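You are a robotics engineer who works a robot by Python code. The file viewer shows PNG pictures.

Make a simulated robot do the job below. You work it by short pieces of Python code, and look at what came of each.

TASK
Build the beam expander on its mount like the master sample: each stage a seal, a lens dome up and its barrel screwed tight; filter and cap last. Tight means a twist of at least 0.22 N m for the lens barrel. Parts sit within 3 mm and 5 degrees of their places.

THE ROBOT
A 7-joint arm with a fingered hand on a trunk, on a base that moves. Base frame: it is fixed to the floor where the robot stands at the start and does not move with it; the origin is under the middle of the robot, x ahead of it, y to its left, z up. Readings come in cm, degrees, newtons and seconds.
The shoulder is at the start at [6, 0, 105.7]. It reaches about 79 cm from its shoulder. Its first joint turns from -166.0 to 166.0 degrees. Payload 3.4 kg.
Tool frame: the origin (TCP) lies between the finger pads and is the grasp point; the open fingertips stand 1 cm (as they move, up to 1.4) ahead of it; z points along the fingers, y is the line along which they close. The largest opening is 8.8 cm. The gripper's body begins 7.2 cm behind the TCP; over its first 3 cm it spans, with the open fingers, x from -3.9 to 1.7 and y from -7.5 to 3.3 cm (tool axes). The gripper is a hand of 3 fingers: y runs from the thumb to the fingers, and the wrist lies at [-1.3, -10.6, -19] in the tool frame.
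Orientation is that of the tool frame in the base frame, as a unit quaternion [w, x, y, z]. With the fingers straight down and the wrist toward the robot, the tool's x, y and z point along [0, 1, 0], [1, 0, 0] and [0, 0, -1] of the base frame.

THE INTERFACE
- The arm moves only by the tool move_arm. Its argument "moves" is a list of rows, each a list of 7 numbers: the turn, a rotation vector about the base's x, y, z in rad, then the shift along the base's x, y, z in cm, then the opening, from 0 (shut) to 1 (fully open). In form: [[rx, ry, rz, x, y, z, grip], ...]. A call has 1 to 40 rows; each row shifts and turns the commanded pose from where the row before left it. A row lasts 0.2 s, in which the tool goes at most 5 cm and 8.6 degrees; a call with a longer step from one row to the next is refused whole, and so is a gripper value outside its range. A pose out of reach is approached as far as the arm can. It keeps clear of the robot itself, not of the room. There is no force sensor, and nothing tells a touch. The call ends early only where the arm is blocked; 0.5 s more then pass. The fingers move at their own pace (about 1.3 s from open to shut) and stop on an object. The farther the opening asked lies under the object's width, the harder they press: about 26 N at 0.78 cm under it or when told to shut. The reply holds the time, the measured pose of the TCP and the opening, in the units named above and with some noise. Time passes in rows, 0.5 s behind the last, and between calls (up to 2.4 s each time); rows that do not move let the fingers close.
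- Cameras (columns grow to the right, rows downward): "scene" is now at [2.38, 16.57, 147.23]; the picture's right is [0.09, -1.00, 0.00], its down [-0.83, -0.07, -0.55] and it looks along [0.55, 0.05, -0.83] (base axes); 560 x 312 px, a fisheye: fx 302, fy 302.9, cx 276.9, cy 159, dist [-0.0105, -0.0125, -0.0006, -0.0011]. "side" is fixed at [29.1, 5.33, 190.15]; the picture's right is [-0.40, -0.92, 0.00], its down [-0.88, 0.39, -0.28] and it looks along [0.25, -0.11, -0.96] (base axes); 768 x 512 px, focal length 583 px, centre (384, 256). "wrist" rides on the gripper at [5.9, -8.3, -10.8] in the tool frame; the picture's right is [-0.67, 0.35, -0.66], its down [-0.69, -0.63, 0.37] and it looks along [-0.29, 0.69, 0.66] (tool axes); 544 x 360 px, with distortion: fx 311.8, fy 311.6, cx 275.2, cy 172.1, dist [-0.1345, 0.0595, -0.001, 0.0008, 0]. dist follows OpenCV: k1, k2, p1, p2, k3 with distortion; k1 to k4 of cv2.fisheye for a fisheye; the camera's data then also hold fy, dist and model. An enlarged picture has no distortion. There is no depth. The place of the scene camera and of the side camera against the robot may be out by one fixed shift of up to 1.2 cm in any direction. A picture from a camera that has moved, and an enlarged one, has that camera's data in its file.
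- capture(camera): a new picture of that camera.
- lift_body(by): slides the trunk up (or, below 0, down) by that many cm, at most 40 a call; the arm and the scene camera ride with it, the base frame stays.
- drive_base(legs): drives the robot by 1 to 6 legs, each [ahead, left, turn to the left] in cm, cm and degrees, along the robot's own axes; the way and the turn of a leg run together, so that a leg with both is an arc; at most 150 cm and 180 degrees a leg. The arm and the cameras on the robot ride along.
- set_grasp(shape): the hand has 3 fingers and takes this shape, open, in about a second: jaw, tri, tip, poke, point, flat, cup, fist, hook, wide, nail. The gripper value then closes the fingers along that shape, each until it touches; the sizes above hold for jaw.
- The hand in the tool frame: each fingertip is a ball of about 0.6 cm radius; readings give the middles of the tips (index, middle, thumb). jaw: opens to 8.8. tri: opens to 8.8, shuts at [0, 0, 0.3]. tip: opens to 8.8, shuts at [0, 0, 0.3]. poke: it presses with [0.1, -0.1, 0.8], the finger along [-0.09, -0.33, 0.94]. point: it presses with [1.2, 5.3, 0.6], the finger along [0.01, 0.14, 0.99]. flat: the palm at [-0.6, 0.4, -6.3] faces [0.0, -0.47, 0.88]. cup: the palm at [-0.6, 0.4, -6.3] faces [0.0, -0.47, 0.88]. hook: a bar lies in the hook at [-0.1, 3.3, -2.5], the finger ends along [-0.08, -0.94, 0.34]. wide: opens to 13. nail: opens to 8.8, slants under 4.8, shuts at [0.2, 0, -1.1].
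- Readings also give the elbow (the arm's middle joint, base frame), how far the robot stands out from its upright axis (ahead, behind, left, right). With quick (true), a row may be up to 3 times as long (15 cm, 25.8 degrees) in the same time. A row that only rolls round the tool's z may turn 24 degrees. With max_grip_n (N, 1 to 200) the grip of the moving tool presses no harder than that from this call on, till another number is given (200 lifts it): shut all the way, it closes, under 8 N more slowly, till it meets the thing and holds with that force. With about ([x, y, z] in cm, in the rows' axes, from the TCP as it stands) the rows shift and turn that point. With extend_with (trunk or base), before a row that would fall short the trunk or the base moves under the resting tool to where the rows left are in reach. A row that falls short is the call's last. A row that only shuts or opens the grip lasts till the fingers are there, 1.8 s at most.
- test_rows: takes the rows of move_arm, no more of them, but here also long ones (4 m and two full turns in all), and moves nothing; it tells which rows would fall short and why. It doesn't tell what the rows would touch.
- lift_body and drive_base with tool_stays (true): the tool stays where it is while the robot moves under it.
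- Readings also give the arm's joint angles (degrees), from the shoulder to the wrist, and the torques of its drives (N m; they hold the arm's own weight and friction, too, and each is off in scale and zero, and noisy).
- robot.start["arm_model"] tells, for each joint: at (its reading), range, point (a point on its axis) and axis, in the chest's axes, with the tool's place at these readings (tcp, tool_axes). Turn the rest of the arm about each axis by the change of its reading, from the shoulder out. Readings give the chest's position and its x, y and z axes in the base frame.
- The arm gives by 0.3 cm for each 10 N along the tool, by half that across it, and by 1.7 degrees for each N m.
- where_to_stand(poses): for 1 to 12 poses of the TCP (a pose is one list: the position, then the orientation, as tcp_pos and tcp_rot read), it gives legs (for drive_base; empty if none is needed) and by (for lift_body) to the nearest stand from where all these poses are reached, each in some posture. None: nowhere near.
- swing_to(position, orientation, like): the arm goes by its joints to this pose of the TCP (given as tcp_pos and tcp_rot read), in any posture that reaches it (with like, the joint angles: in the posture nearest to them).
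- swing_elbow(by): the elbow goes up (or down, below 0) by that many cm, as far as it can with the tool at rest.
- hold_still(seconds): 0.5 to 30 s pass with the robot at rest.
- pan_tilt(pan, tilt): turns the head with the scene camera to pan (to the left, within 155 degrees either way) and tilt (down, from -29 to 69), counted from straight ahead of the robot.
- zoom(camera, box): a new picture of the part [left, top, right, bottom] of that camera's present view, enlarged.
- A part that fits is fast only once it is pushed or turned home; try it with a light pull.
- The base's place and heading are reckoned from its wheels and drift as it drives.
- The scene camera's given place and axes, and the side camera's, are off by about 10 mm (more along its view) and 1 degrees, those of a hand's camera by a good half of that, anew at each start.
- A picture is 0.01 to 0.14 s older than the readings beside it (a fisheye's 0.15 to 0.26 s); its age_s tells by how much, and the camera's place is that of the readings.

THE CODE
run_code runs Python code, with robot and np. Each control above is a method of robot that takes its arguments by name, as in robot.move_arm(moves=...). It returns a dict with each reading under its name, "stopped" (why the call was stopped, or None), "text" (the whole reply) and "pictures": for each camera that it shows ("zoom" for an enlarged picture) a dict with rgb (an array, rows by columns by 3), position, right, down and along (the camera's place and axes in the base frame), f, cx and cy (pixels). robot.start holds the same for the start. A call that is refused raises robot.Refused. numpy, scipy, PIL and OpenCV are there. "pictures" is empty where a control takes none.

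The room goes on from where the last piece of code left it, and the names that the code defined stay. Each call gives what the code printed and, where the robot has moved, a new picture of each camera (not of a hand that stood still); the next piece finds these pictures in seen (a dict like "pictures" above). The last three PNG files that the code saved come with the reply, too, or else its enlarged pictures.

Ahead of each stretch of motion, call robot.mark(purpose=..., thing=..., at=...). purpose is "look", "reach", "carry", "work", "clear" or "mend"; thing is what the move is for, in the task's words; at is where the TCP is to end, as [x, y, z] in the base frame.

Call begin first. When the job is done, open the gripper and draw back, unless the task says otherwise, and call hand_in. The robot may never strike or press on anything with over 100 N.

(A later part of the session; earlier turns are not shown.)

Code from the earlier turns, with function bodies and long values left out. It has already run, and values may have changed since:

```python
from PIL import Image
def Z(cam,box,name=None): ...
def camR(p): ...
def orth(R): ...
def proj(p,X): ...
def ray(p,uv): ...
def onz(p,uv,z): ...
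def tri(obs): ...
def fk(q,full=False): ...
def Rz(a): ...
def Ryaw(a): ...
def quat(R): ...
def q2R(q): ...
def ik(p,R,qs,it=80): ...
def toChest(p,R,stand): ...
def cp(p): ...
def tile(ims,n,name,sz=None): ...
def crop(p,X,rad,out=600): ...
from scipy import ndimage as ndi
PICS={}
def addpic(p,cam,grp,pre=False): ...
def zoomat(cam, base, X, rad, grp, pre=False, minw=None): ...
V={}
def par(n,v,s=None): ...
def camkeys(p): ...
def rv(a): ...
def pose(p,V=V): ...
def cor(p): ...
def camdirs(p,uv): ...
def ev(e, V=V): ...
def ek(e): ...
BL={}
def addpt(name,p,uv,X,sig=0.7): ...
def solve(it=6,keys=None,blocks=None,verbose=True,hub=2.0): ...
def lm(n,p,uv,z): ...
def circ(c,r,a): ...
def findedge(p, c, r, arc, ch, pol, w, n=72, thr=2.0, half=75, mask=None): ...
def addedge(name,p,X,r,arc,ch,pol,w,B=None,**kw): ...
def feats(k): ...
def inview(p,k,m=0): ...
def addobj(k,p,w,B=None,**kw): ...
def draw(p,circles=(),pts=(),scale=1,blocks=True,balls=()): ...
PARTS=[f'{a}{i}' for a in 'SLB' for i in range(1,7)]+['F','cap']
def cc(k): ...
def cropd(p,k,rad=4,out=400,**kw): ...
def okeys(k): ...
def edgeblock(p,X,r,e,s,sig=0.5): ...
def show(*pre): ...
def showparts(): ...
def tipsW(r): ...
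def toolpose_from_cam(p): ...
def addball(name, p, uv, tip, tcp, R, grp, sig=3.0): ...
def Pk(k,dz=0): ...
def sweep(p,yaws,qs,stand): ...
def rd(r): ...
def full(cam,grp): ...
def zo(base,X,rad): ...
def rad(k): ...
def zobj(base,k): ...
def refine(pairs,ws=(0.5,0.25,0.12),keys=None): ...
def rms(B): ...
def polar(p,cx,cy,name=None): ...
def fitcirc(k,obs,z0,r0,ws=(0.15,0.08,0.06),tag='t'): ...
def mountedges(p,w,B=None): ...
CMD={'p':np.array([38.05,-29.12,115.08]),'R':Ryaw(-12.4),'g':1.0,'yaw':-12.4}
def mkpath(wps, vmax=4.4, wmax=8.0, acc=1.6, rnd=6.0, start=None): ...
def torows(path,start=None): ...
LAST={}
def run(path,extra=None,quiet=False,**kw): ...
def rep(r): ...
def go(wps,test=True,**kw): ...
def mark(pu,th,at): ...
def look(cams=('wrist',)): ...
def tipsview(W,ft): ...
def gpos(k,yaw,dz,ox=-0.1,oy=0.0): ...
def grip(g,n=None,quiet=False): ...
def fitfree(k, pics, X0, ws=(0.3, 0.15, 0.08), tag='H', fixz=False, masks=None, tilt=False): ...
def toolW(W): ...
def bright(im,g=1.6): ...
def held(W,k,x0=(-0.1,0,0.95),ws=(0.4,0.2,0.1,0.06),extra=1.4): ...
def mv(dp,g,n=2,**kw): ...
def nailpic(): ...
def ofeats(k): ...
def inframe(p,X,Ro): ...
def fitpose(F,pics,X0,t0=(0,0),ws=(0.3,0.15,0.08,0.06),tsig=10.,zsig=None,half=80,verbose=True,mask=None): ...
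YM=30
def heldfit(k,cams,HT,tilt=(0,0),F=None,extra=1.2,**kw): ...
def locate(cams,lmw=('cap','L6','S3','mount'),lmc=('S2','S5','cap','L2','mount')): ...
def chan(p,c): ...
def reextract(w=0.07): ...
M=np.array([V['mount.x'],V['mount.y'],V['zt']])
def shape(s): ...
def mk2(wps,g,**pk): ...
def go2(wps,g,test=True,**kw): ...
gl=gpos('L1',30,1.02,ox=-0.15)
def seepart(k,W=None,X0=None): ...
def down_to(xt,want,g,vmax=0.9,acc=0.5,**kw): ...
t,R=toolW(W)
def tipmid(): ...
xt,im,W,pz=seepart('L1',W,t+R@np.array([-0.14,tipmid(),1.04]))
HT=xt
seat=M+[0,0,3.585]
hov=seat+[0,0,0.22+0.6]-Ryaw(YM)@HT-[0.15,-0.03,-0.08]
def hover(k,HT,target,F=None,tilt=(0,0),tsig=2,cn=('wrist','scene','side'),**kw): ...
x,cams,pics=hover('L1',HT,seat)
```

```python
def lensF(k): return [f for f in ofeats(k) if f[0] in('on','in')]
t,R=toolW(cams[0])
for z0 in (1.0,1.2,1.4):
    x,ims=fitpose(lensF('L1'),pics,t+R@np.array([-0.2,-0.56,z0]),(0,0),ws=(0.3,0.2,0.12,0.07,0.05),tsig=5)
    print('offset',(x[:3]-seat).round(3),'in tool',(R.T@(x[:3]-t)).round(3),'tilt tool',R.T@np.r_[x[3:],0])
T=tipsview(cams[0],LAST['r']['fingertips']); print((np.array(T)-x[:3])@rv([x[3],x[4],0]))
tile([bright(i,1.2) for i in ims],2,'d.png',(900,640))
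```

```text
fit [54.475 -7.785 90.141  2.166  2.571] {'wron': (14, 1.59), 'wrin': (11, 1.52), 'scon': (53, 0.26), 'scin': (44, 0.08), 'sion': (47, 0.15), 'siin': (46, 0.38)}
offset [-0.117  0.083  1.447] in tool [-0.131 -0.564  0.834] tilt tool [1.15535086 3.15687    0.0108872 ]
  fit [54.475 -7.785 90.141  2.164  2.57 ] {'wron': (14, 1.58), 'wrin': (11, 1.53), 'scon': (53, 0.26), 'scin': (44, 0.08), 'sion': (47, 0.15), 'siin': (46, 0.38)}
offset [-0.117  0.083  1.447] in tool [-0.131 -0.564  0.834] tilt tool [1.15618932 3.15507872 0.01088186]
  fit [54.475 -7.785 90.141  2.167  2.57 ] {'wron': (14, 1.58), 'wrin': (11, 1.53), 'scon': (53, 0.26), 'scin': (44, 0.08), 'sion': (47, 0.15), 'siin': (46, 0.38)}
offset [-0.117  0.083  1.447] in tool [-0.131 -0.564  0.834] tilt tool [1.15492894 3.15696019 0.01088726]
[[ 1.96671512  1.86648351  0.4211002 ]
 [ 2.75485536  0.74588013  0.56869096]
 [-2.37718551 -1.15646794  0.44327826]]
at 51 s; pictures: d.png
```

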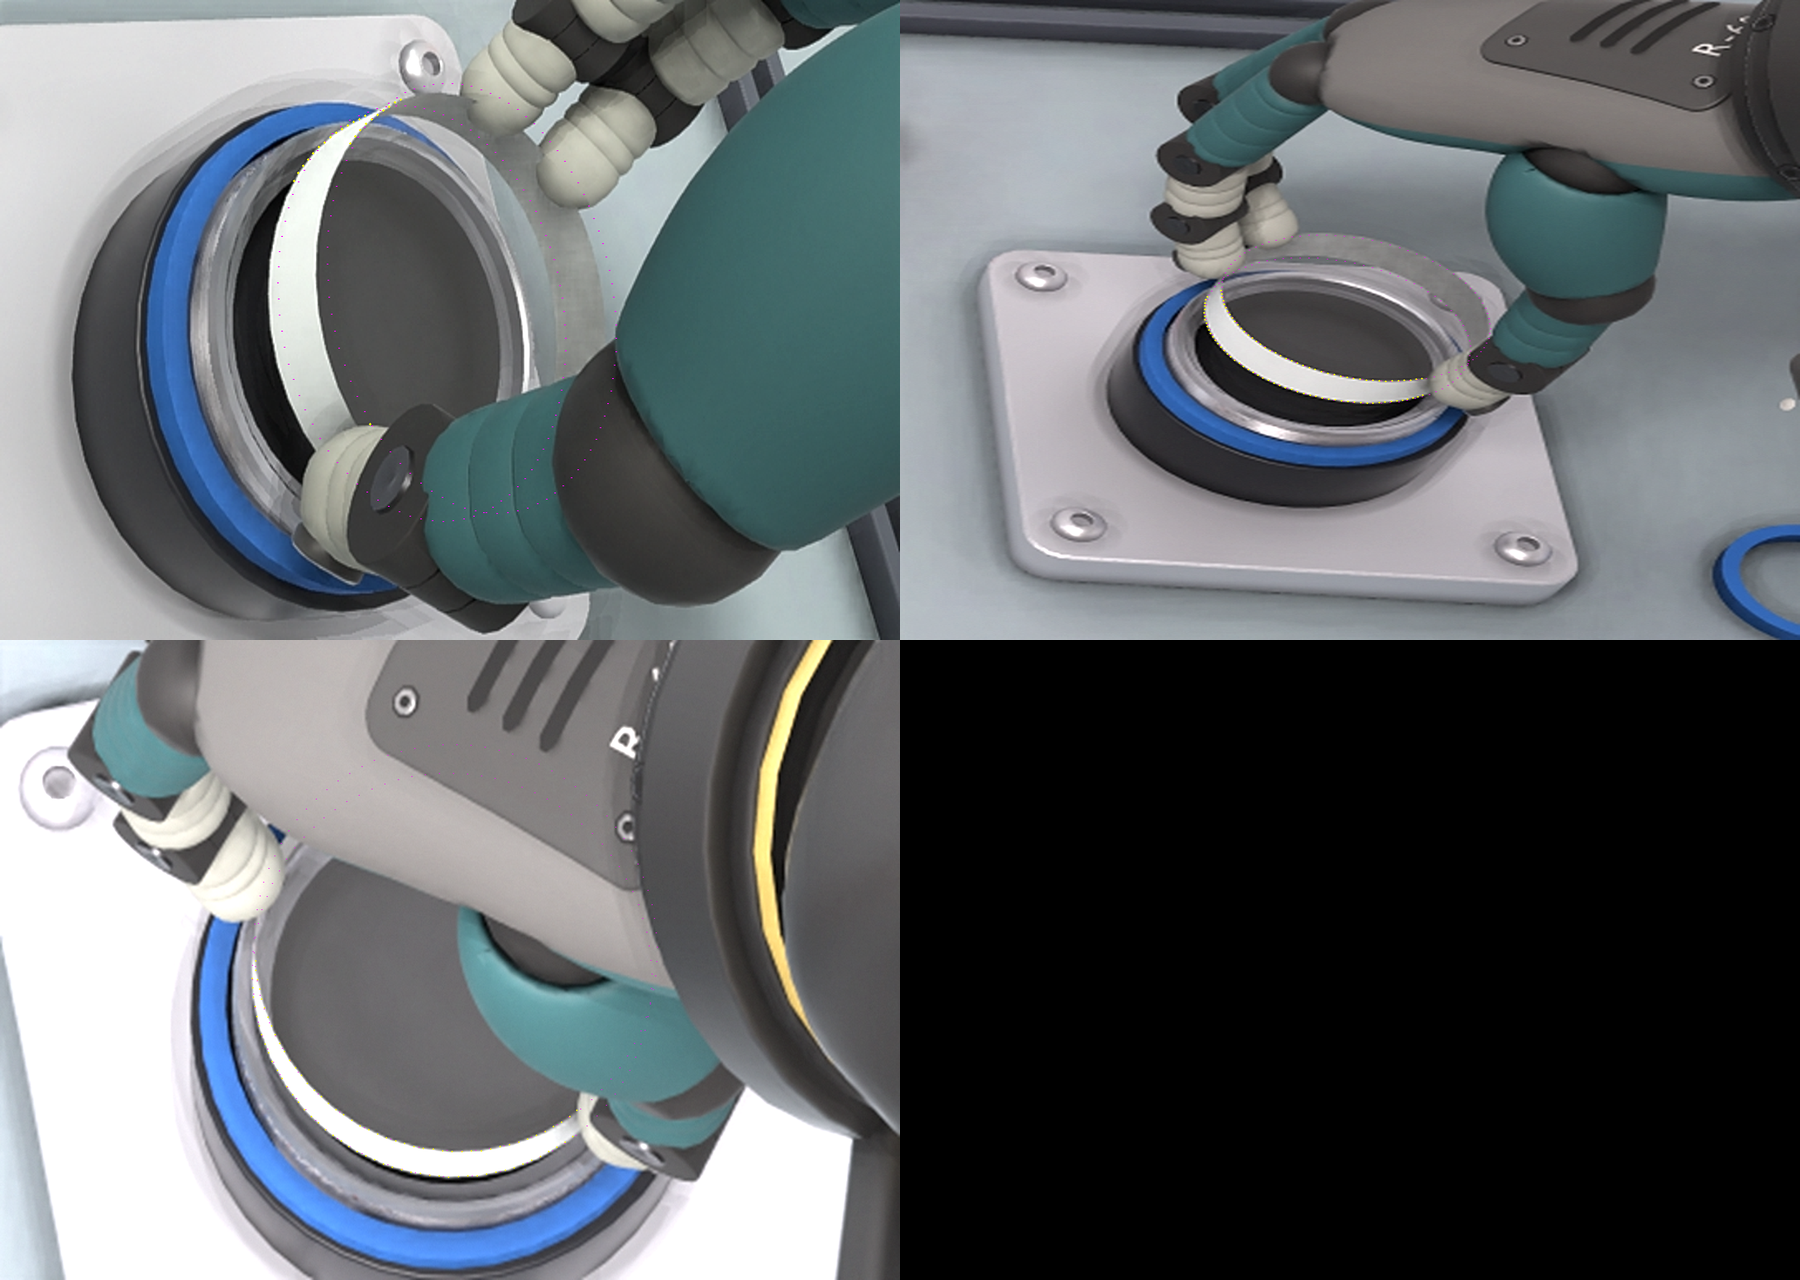

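```python
x,cams,pics=hover('L1',[-0.2,-0.56,1.16],seat,F=lensF('L1'),tsig=4)
print([c.get('age_s') for c in cams])
T=tipsview(cams[0],LAST['r']['fingertips']); print((np.array(T)-x[:3])@rv([x[3],x[4],0]))
```

```text
cam-implied tool - cmd [ 0.112 -0.097  0.186] [ 0.11 -0.07 -0.18]
  wrist ['cap', 'L6', 'S3', 'mount'] corr [-0.06, 0.07, 0.02, 0.01, -0.07, -0.05] bad {}
  scene ['S2', 'S5', 'cap', 'L2', 'mount'] corr [-0.0, -0.01, 0.01, 0.01, 0.0, -0.0] bad {}
  fit [54.506 -7.785 90.071  3.044  1.347] {'wron': (18, 1.55), 'wrin': (27, 2.7), 'scon': (36, 0.59), 'scin': (24, 0.41), 'sion': (50, 0.24), 'siin': (47, 0.33)}
  fit [55.027 -7.76  89.25   3.383  1.017] {'wron': (15, 0.26), 'wrin': (15, 0.27)}
  fit [ 5.4620e+01 -7.8870e+00  9.0071e+01  8.0000e-03  4.0000e-03] {'scon': (55, 0.58), 'scin': (41, 0.89)}
  fit [ 5.4534e+01 -7.8130e+00  9.0071e+01  1.1330e+00  2.5000e-02] {'sion': (49, 1.11), 'siin': (47, 1.36)}
offset [-0.085  0.083  1.377] tilt [3.04 1.35] in tool [-0.146 -0.536  0.904]
[0.043, 0.247, 0.115]
[[ 1.94304063  1.8742381   0.41983322]
 [ 2.7335003   0.75530943  0.56772556]
 [-2.4011489  -1.14408644  0.5808744 ]]
at 51 s; pictures: d.png
```

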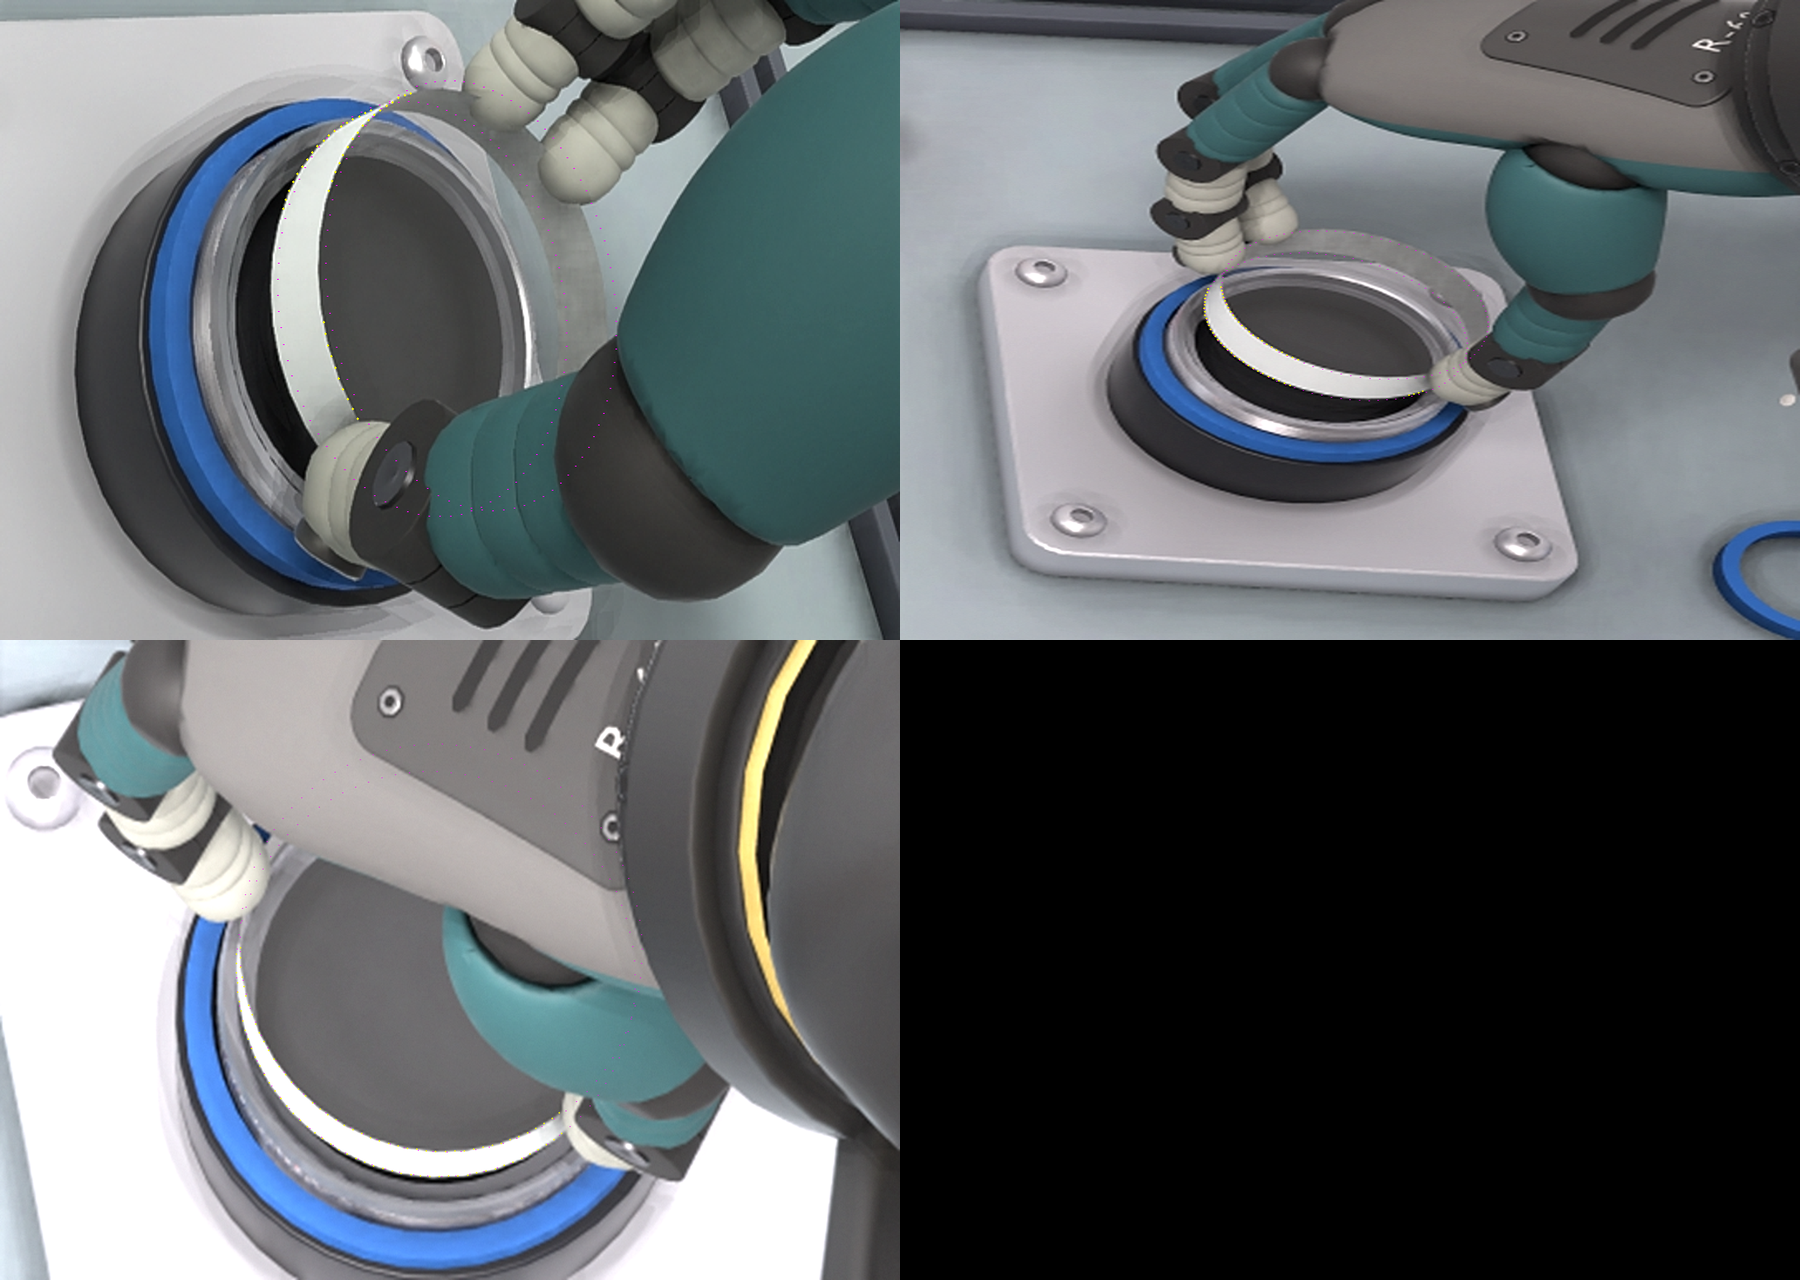

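```python
r=robot.hold_still(seconds=0.5); LAST['r']=r; rep(r)
x,cams,pics=hover('L1',[-0.2,-0.56,1.1],seat,F=lensF('L1'),tsig=4)
T=tipsview(cams[0],LAST['r']['fingertips']); print((np.array(T)-x[:3])@rv([x[3],x[4],0]))
```

```text
t=51.7 cmd=[54.83 -7.36 90.76] yaw=30.0 d=[0.09 0.1  0.11] drot=[ 0.14 -0.21 -0.1 ]
   w 4.04 tips [[0.49, 2.08, 0.44], [-1.1, 2.18, 0.41], [0.02, -3.19, 0.32]] q [3.9, -8.7, -18.0, 129.4, 41.8, 49.3, -89.7] tau [0.23, -4.59, -0.03, -4.51, 0.38, 0.02, 0.05] elbow [22.47, 1.61, 122.93] chest 96.76
cam-implied tool - cmd [ 0.12  -0.079  0.185] [ 0.05 -0.06 -0.18]
  wrist ['cap', 'L6', 'S3', 'mount'] corr [-0.04, 0.08, 0.02, -0.01, -0.07, -0.04] bad {}
  scene ['S2', 'S5', 'cap', 'L2', 'mount'] corr [-0.01, -0.0, 0.02, 0.01, 0.0, -0.0] bad {}
  fit [54.62  -7.801 89.746  2.483  1.761] {'wron': (40, 0.1), 'wrin': (38, 0.16), 'scon': (54, 0.08), 'scin': (46, 0.13), 'sion': (48, 0.15), 'siin': (45, 0.15)}
  fit [54.646 -7.797 89.705  2.492  1.947] {'wron': (40, 0.07), 'wrin': (38, 0.08)}
  fit [ 5.4685e+01 -7.8810e+00  8.9746e+01  8.0000e-03  4.0000e-03] {'scon': (54, 0.56), 'scin': (46, 0.71)}
  fit [ 5.4651e+01 -7.8220e+00  8.9746e+01  1.1410e+00  2.1000e-02] {'sion': (48, 0.91), 'siin': (45, 1.29)}
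offset [0.029 0.067 1.052] tilt [2.48 1.76] in tool [-0.221 -0.479  1.228]
[[ 1.84239461  1.92124081  0.76874616]
 [ 2.71640506  0.59393103  0.88430772]
 [-2.50211041 -1.09910748  0.8734952 ]]
at 52 s; pictures: scene, wrist, side, d.png
```

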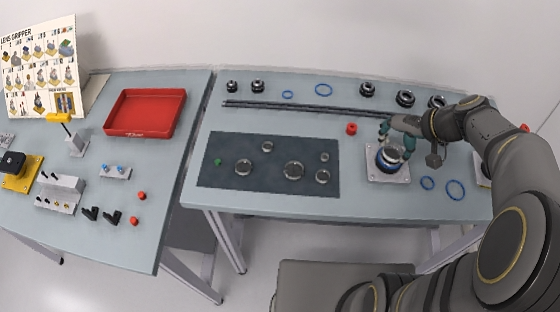

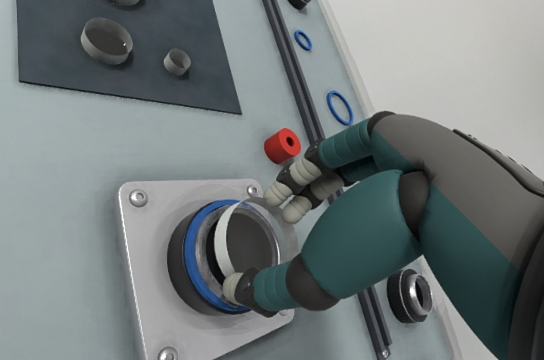

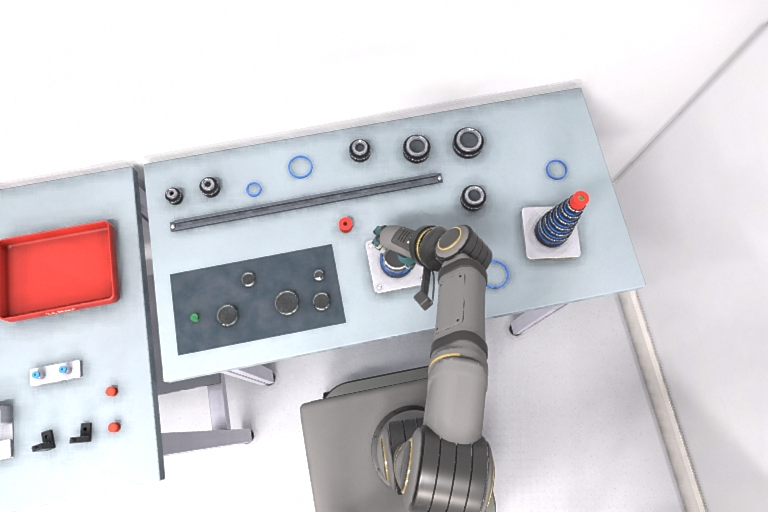

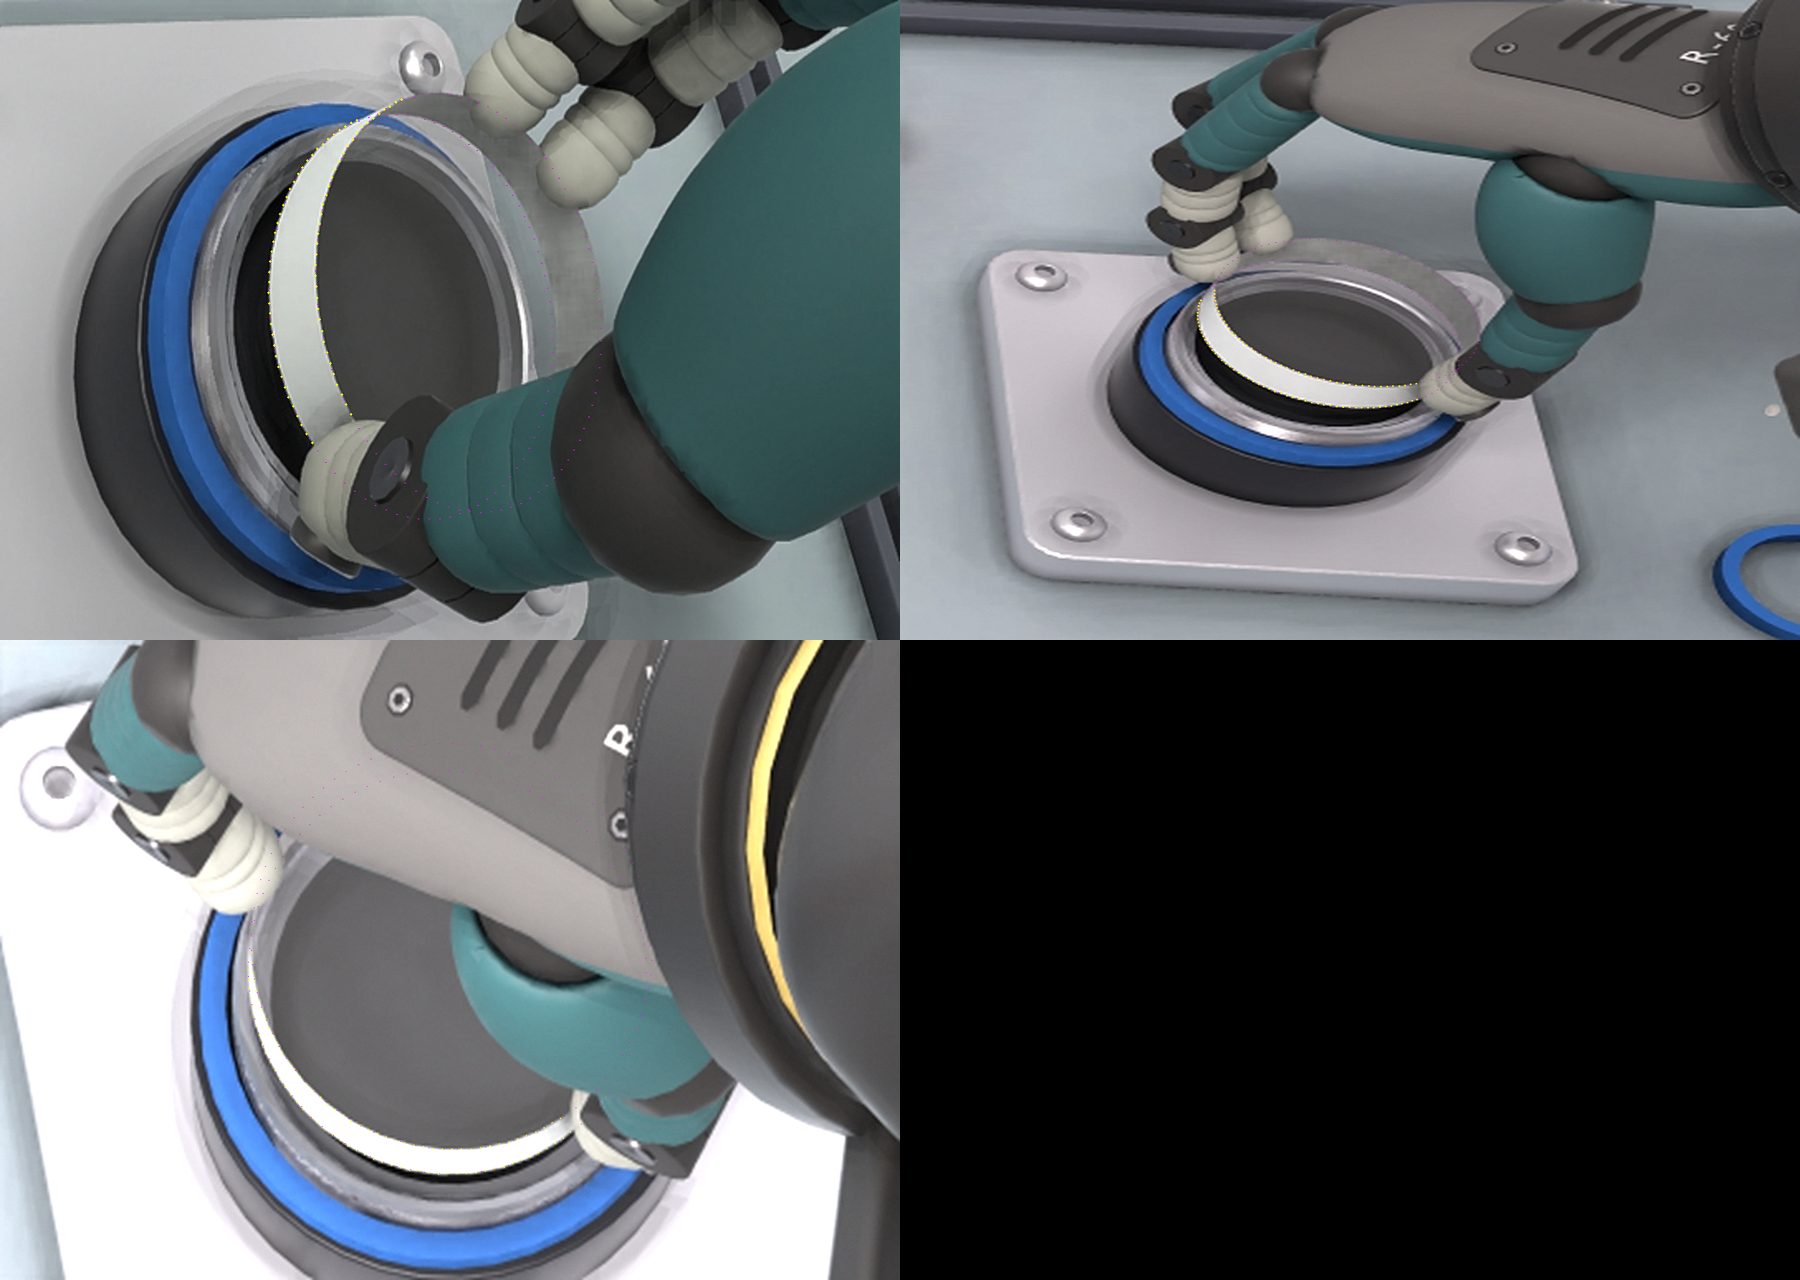

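```python
def nudge(d,g=None,still=2,vmax=0.4,acc=0.3,**kw):
    g=CMD['g'] if g is None else g
    path=mk2([(CMD['p']+np.array(d),CMD['yaw'])],g,vmax=vmax,acc=acc); path+= [path[-1]]*still
    return run(path,**kw)
off=x[:3]-seat
r=nudge([-off[0],-off[1],-(off[2]-0.42)],still=1)
x,cams,pics=hover('L1',[-0.22,-0.48,1.23],seat,F=lensF('L1'),tilt=x[3:],tsig=6)
```

```text
t=52.6 cmd=[54.8  -7.43 90.12] yaw=30.0 d=[0.1  0.05 0.26] drot=[ 0.14 -0.21 -0.16]
   w 4.04 tips [[0.49, 2.08, 0.44], [-1.1, 2.18, 0.41], [0.02, -3.19, 0.32]] q [3.8, -7.7, -18.4, 129.9, 42.9, 48.6, -91.3] tau [0.1, -4.49, -0.21, -4.38, 0.38, -0.02, 0.02] elbow [22.82, 1.56, 122.82] chest 96.76
cam-implied tool - cmd [ 0.24  -0.18   0.117] [ 0.13 -0.12 -0.2 ]
  wrist ['cap', 'L6', 'S3', 'mount'] corr [-0.08, 0.12, 0.07, -0.07, 0.01, -0.02] bad {}
  scene ['S2', 'S5', 'cap', 'L2', 'mount'] corr [-0.01, -0.0, 0.02, 0.01, 0.0, -0.0] bad {}
  fit [54.641 -7.924 89.183  2.731  1.045] {'wron': (40, 1.34), 'wrin': (34, 1.2), 'scon': (53, 0.9), 'scin': (47, 0.96), 'sion': (49, 0.13), 'siin': (47, 0.24)}
  fit [54.692 -7.934 89.019  2.513  1.849] {'wron': (40, 0.08), 'wrin': (34, 0.1)}
  fit [ 5.4739e+01 -8.0140e+00  8.9183e+01  8.0000e-03  3.0000e-03] {'scon': (53, 0.56), 'scin': (47, 0.69)}
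  fit [ 5.4664e+01 -7.9460e+00  8.9183e+01  1.2120e+00  2.3000e-02] {'sion': (49, 0.9), 'siin': (47, 0.93)}
offset [ 0.049 -0.056  0.489] tilt [2.73 1.04] in tool [-0.202 -0.478  1.127]
at 53 s; pictures: scene, wrist, side, d.png
```

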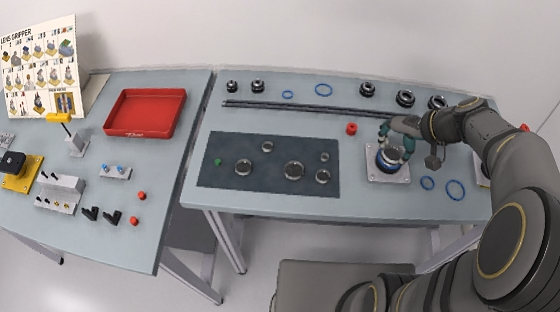

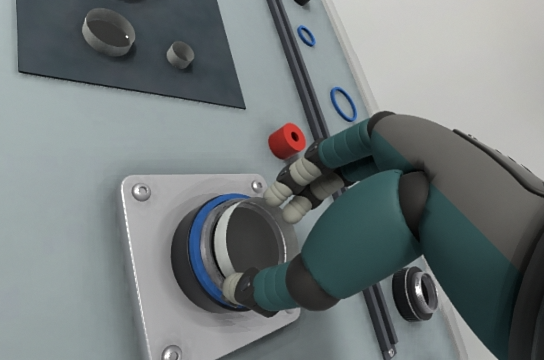

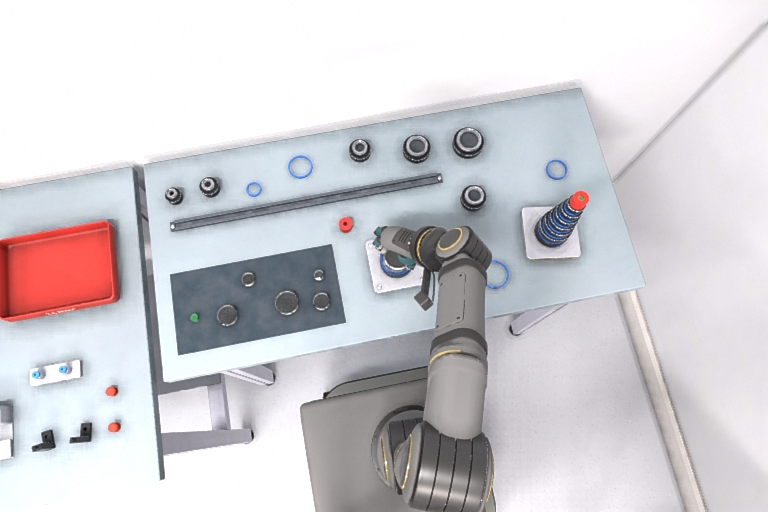

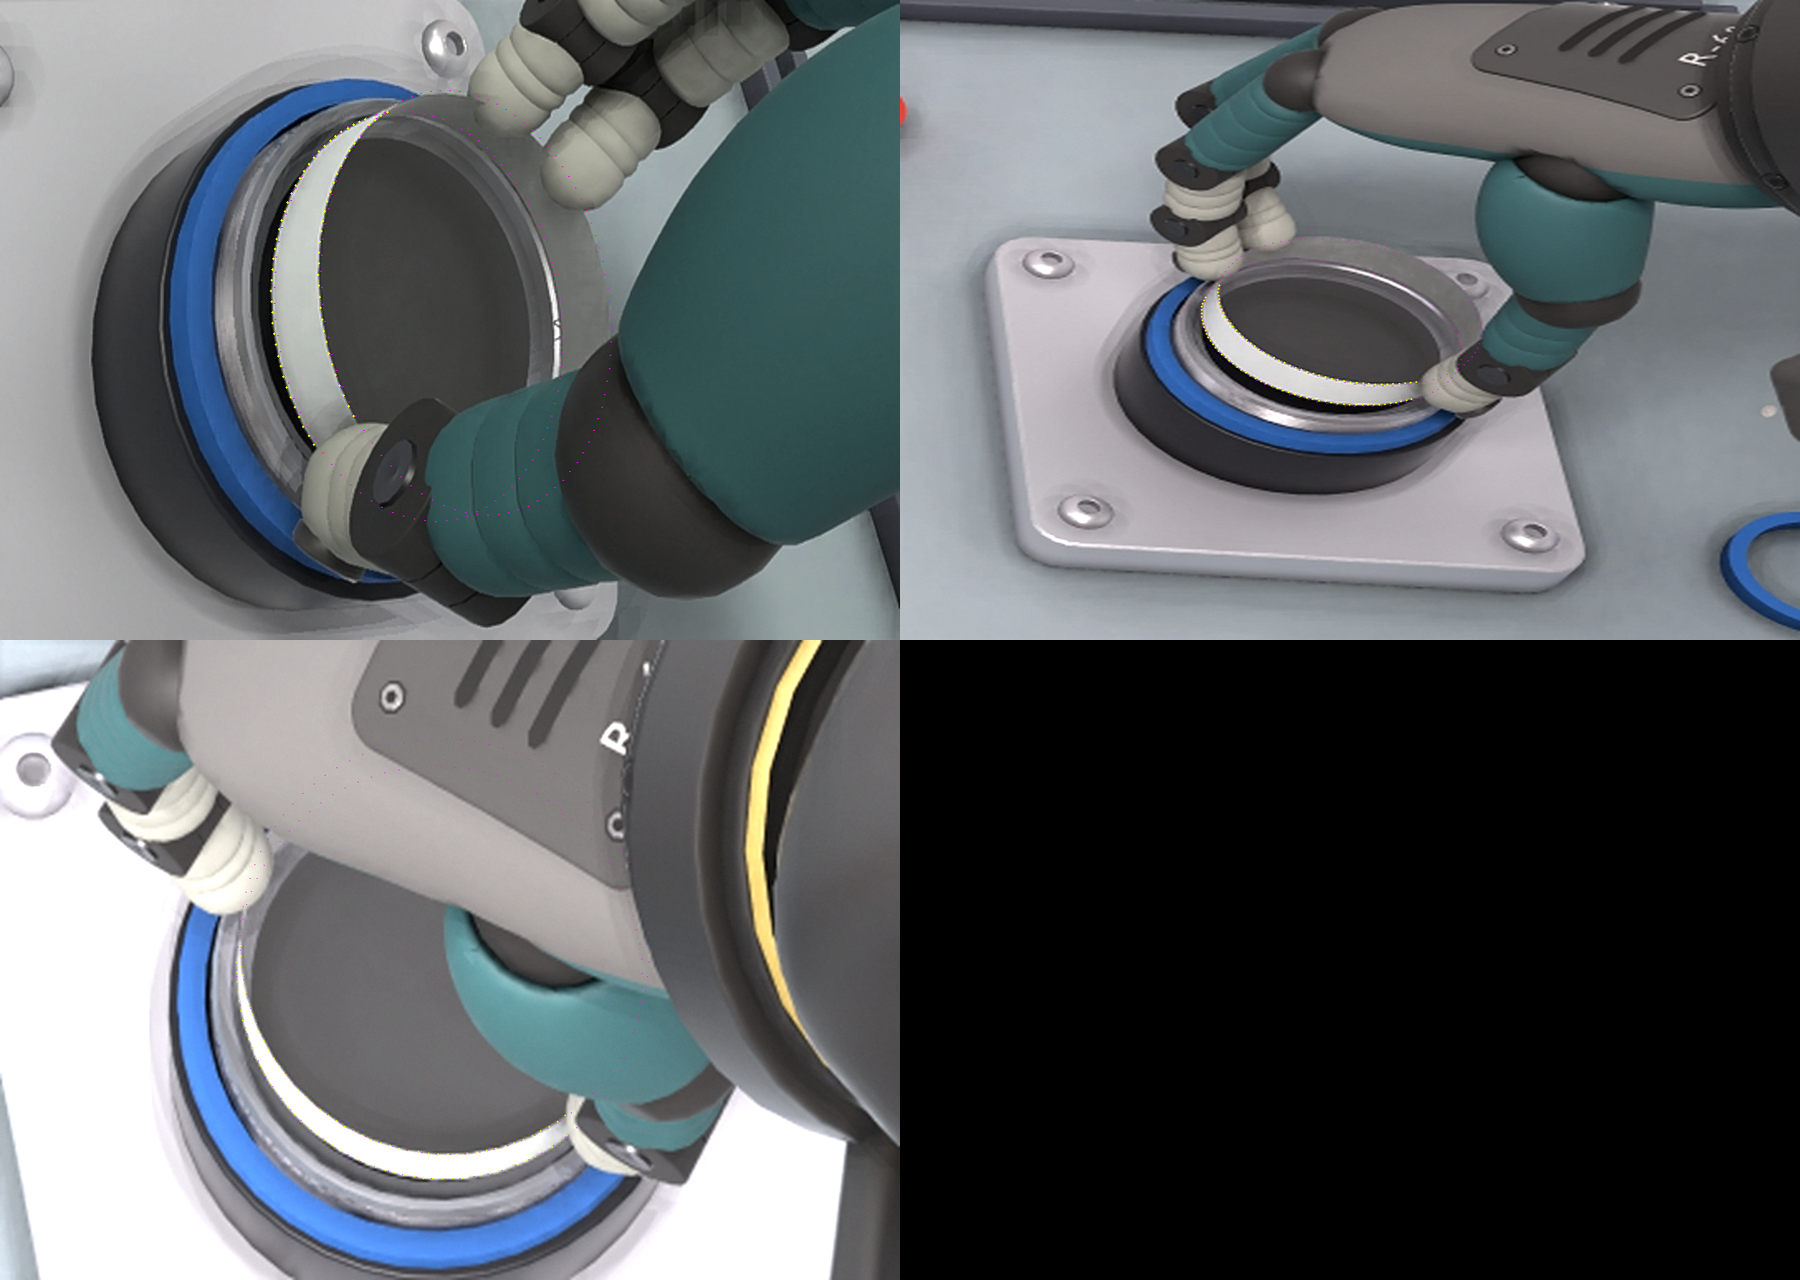

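```python
def settle():
    r=robot.hold_still(seconds=0.5); LAST['r']=r; rep(r); return r
settle()
x,cams,pics=hover('L1',[-0.22,-0.48,1.23],seat,F=lensF('L1'),tilt=x[3:],tsig=6)
```

```text
t=53.1 cmd=[54.8  -7.43 90.12] yaw=30.0 d=[0.1  0.06 0.27] drot=[ 0.14 -0.21 -0.1 ]
   w 4.04 tips [[0.49, 2.08, 0.44], [-1.1, 2.18, 0.41], [0.02, -3.19, 0.32]] q [3.8, -7.8, -18.4, 129.9, 42.9, 48.6, -91.3] tau [0.11, -4.57, -0.12, -4.63, 0.4, 0.02, 0.04] elbow [22.82, 1.56, 122.82] chest 96.76
cam-implied tool - cmd [ 0.231 -0.177  0.118] [ 0.13 -0.13 -0.19]
  wrist ['cap', 'L6', 'S3', 'mount'] corr [-0.08, 0.12, 0.08, -0.07, 0.01, -0.02] bad {}
  scene ['S2', 'S5', 'cap', 'L2', 'mount'] corr [-0.01, -0.0, 0.02, 0.01, 0.0, -0.0] bad {}
  fit [54.648 -7.93  89.093  2.359  1.609] {'wron': (40, 0.12), 'wrin': (35, 0.32), 'scon': (53, 0.2), 'scin': (46, 0.19), 'sion': (48, 0.15), 'siin': (46, 0.19)}
  fit [54.693 -7.928 89.012  2.616  2.024] {'wron': (40, 0.09), 'wrin': (35, 0.09)}
  fit [ 5.4705e+01 -8.0020e+00  8.9093e+01  7.0000e-03  3.0000e-03] {'scon': (53, 0.43), 'scin': (46, 0.66)}
  fit [ 5.4678e+01 -7.9470e+00  8.9093e+01  1.2500e+00  2.1000e-02] {'sion': (48, 0.9), 'siin': (46, 0.88)}
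offset [ 0.057 -0.062  0.399] tilt [2.36 1.61] in tool [-0.218 -0.475  1.223]
at 53 s; pictures: scene, wrist, side, d.png
```

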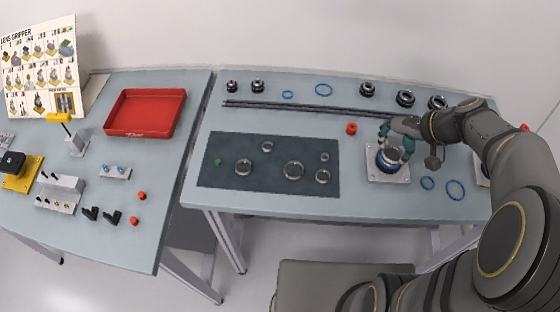

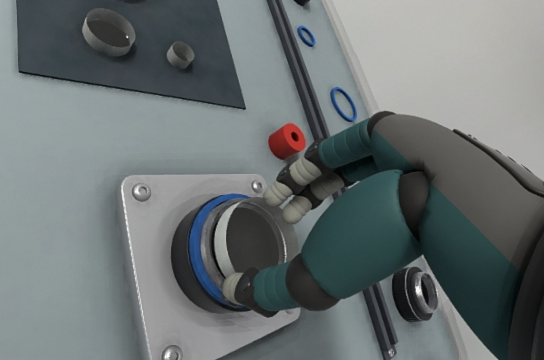

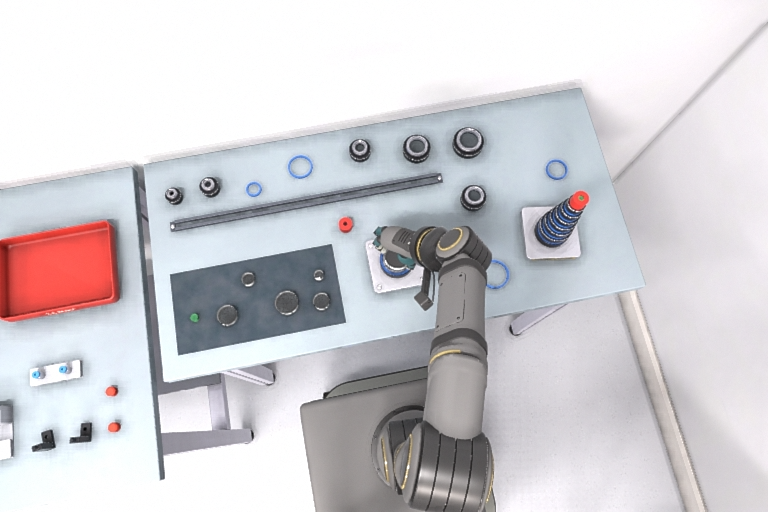

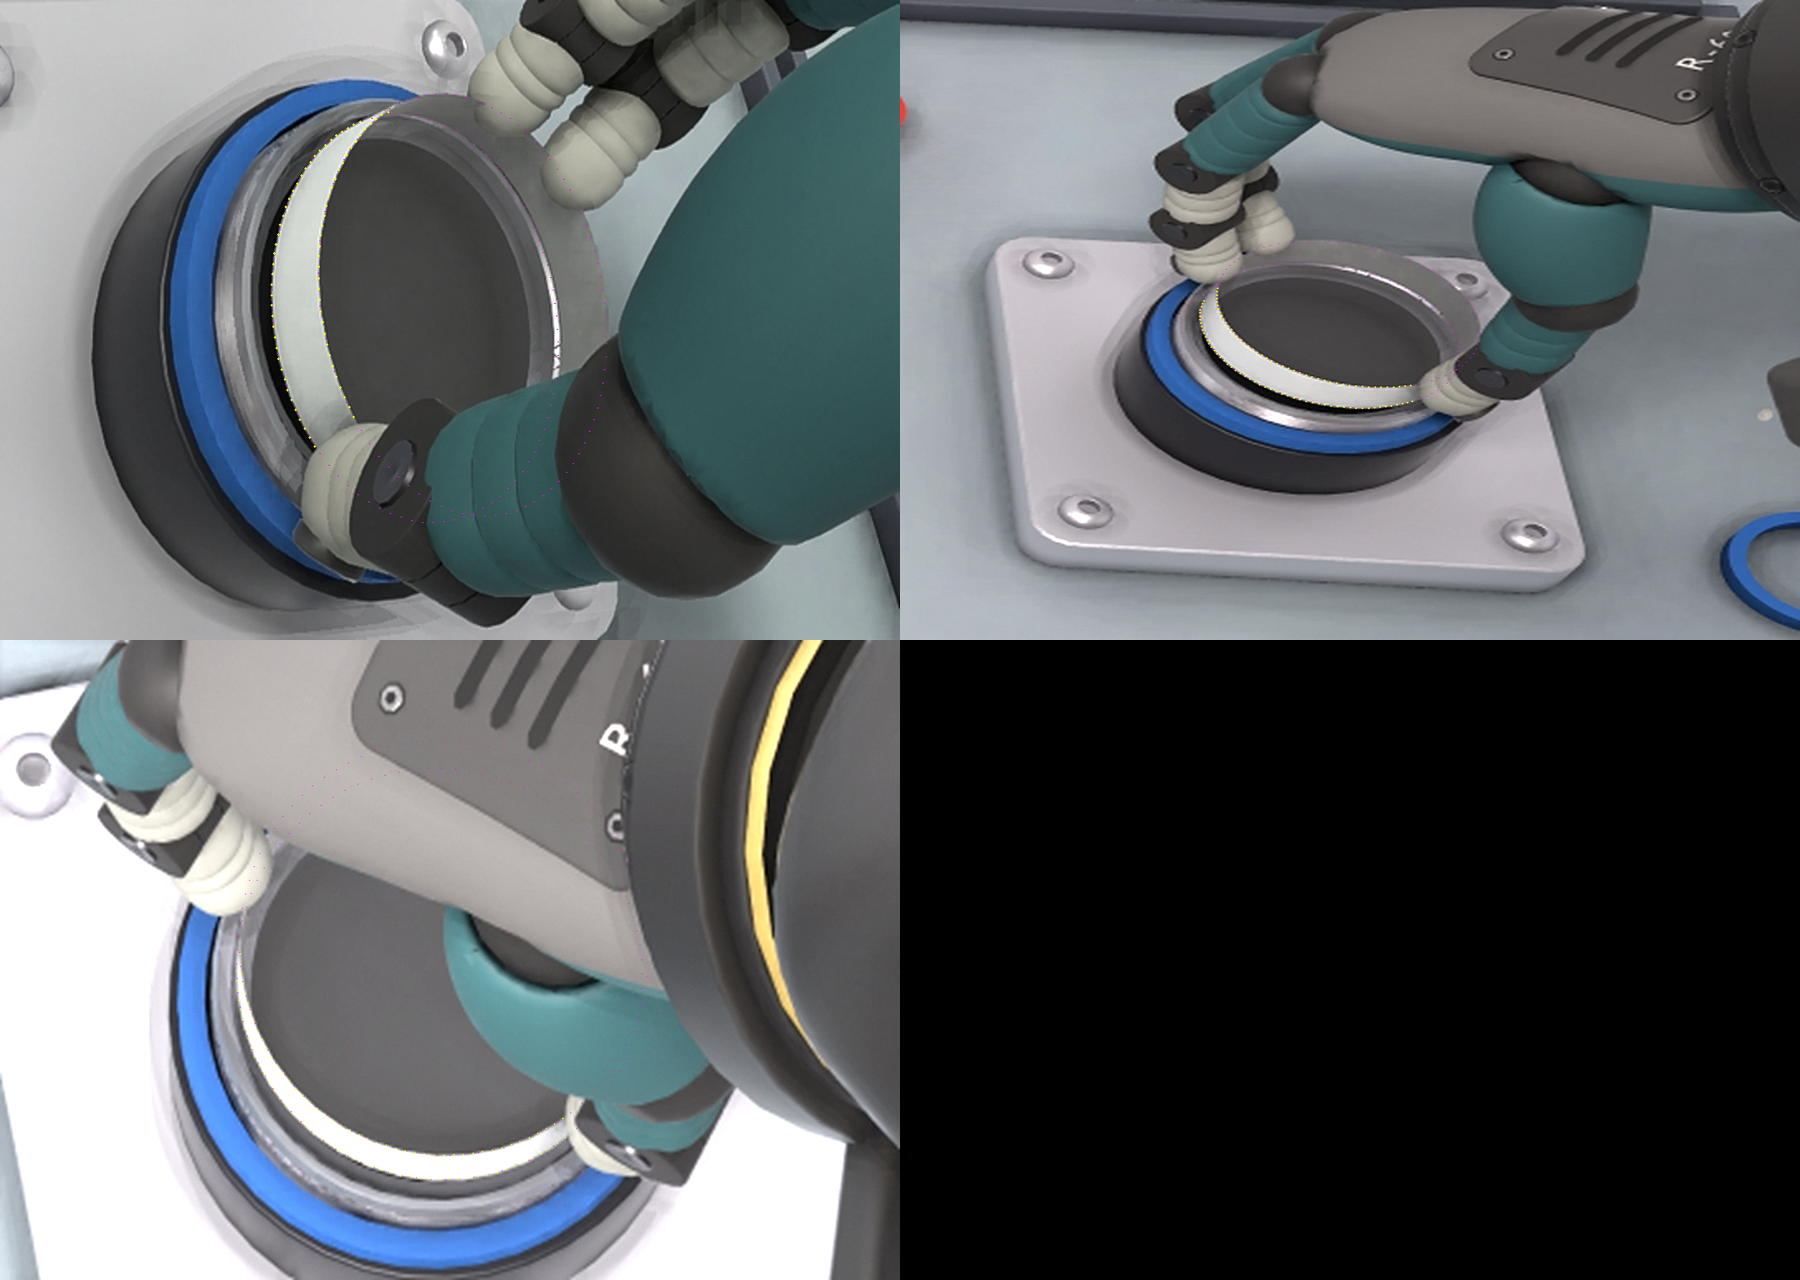

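```python
off=x[:3]-seat
p0=CMD['p'].copy(); c=np.array([-off[0],-off[1],0])
path=[np.r_[p0+c+[0,0,dz],YM,0] for dz in(-0.05,-0.2,-0.35,-0.45)]
r=run(path); settle()
x,cams,pics=hover('L1',[-0.22,-0.48,1.2],seat,F=lensF('L1'),tilt=(1,1),tsig=6)
```

```text
t=54.1 cmd=[54.74 -7.37 89.67] yaw=30.0 d=[0.15 0.07 0.07] drot=[ 0.14 -0.21 -0.1 ]
   w 3.94 tips [[0.49, 2.08, 0.44], [-0.91, 2.11, 0.28], [0.02, -3.19, 0.32]] q [3.8, -7.3, -18.6, 130.4, 43.6, 48.1, -92.4] tau [0.4, -3.46, -0.65, -4.54, 0.15, -0.39, -0.06] elbow [22.83, 1.07, 122.91] chest 96.76
t=54.6 cmd=[54.74 -7.37 89.67] yaw=30.0 d=[0.15 0.06 0.07] drot=[ 0.14 -0.21 -0.1 ]
   w 3.94 tips [[0.49, 2.08, 0.44], [-0.91, 2.11, 0.28], [0.02, -3.19, 0.32]] q [3.8, -7.3, -18.6, 130.4, 43.6, 48.1, -92.4] tau [0.69, -4.01, -0.64, -4.36, 0.07, -0.39, -0.04] elbow [22.83, 1.07, 122.91] chest 96.76
cam-implied tool - cmd [ 0.192 -0.071  0.222] [ 0.06 -0.15 -0.12]
  wrist ['cap', 'L6', 'S3', 'mount'] corr [-0.05, -0.02, -0.01, 0.03, -0.02, -0.1] bad {}
  scene ['S2', 'S5', 'cap', 'L2', 'mount'] corr [-0.01, -0.0, 0.02, 0.01, 0.01, -0.0] bad {}
  fit [54.612 -7.896 89.125 -0.765 -6.05 ] {'wron': (38, 1.01), 'wrin': (32, 0.83), 'scon': (54, 1.01), 'scin': (25, 0.8), 'sion': (52, 1.07), 'siin': (45, 1.51)}
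  fit [54.839 -7.867 88.901 -0.227 -8.197] {'wron': (38, 0.39), 'wrin': (33, 0.29)}
  fit [ 5.4485e+01 -7.8660e+00  8.9125e+01 -2.0000e-03 -7.0000e-03] {'scon': (54, 0.36), 'scin': (24, 4.89)}
  fit [ 5.4536e+01 -7.8760e+00  8.9125e+01 -8.0000e-03 -5.3700e-01] {'sion': (53, 0.9), 'siin': (44, 1.53)}
offset [ 0.021 -0.028  0.431] tilt [-0.77 -6.05] in tool [-0.226 -0.452  0.766]
at 55 s; pictures: scene, wrist, side, d.png
```

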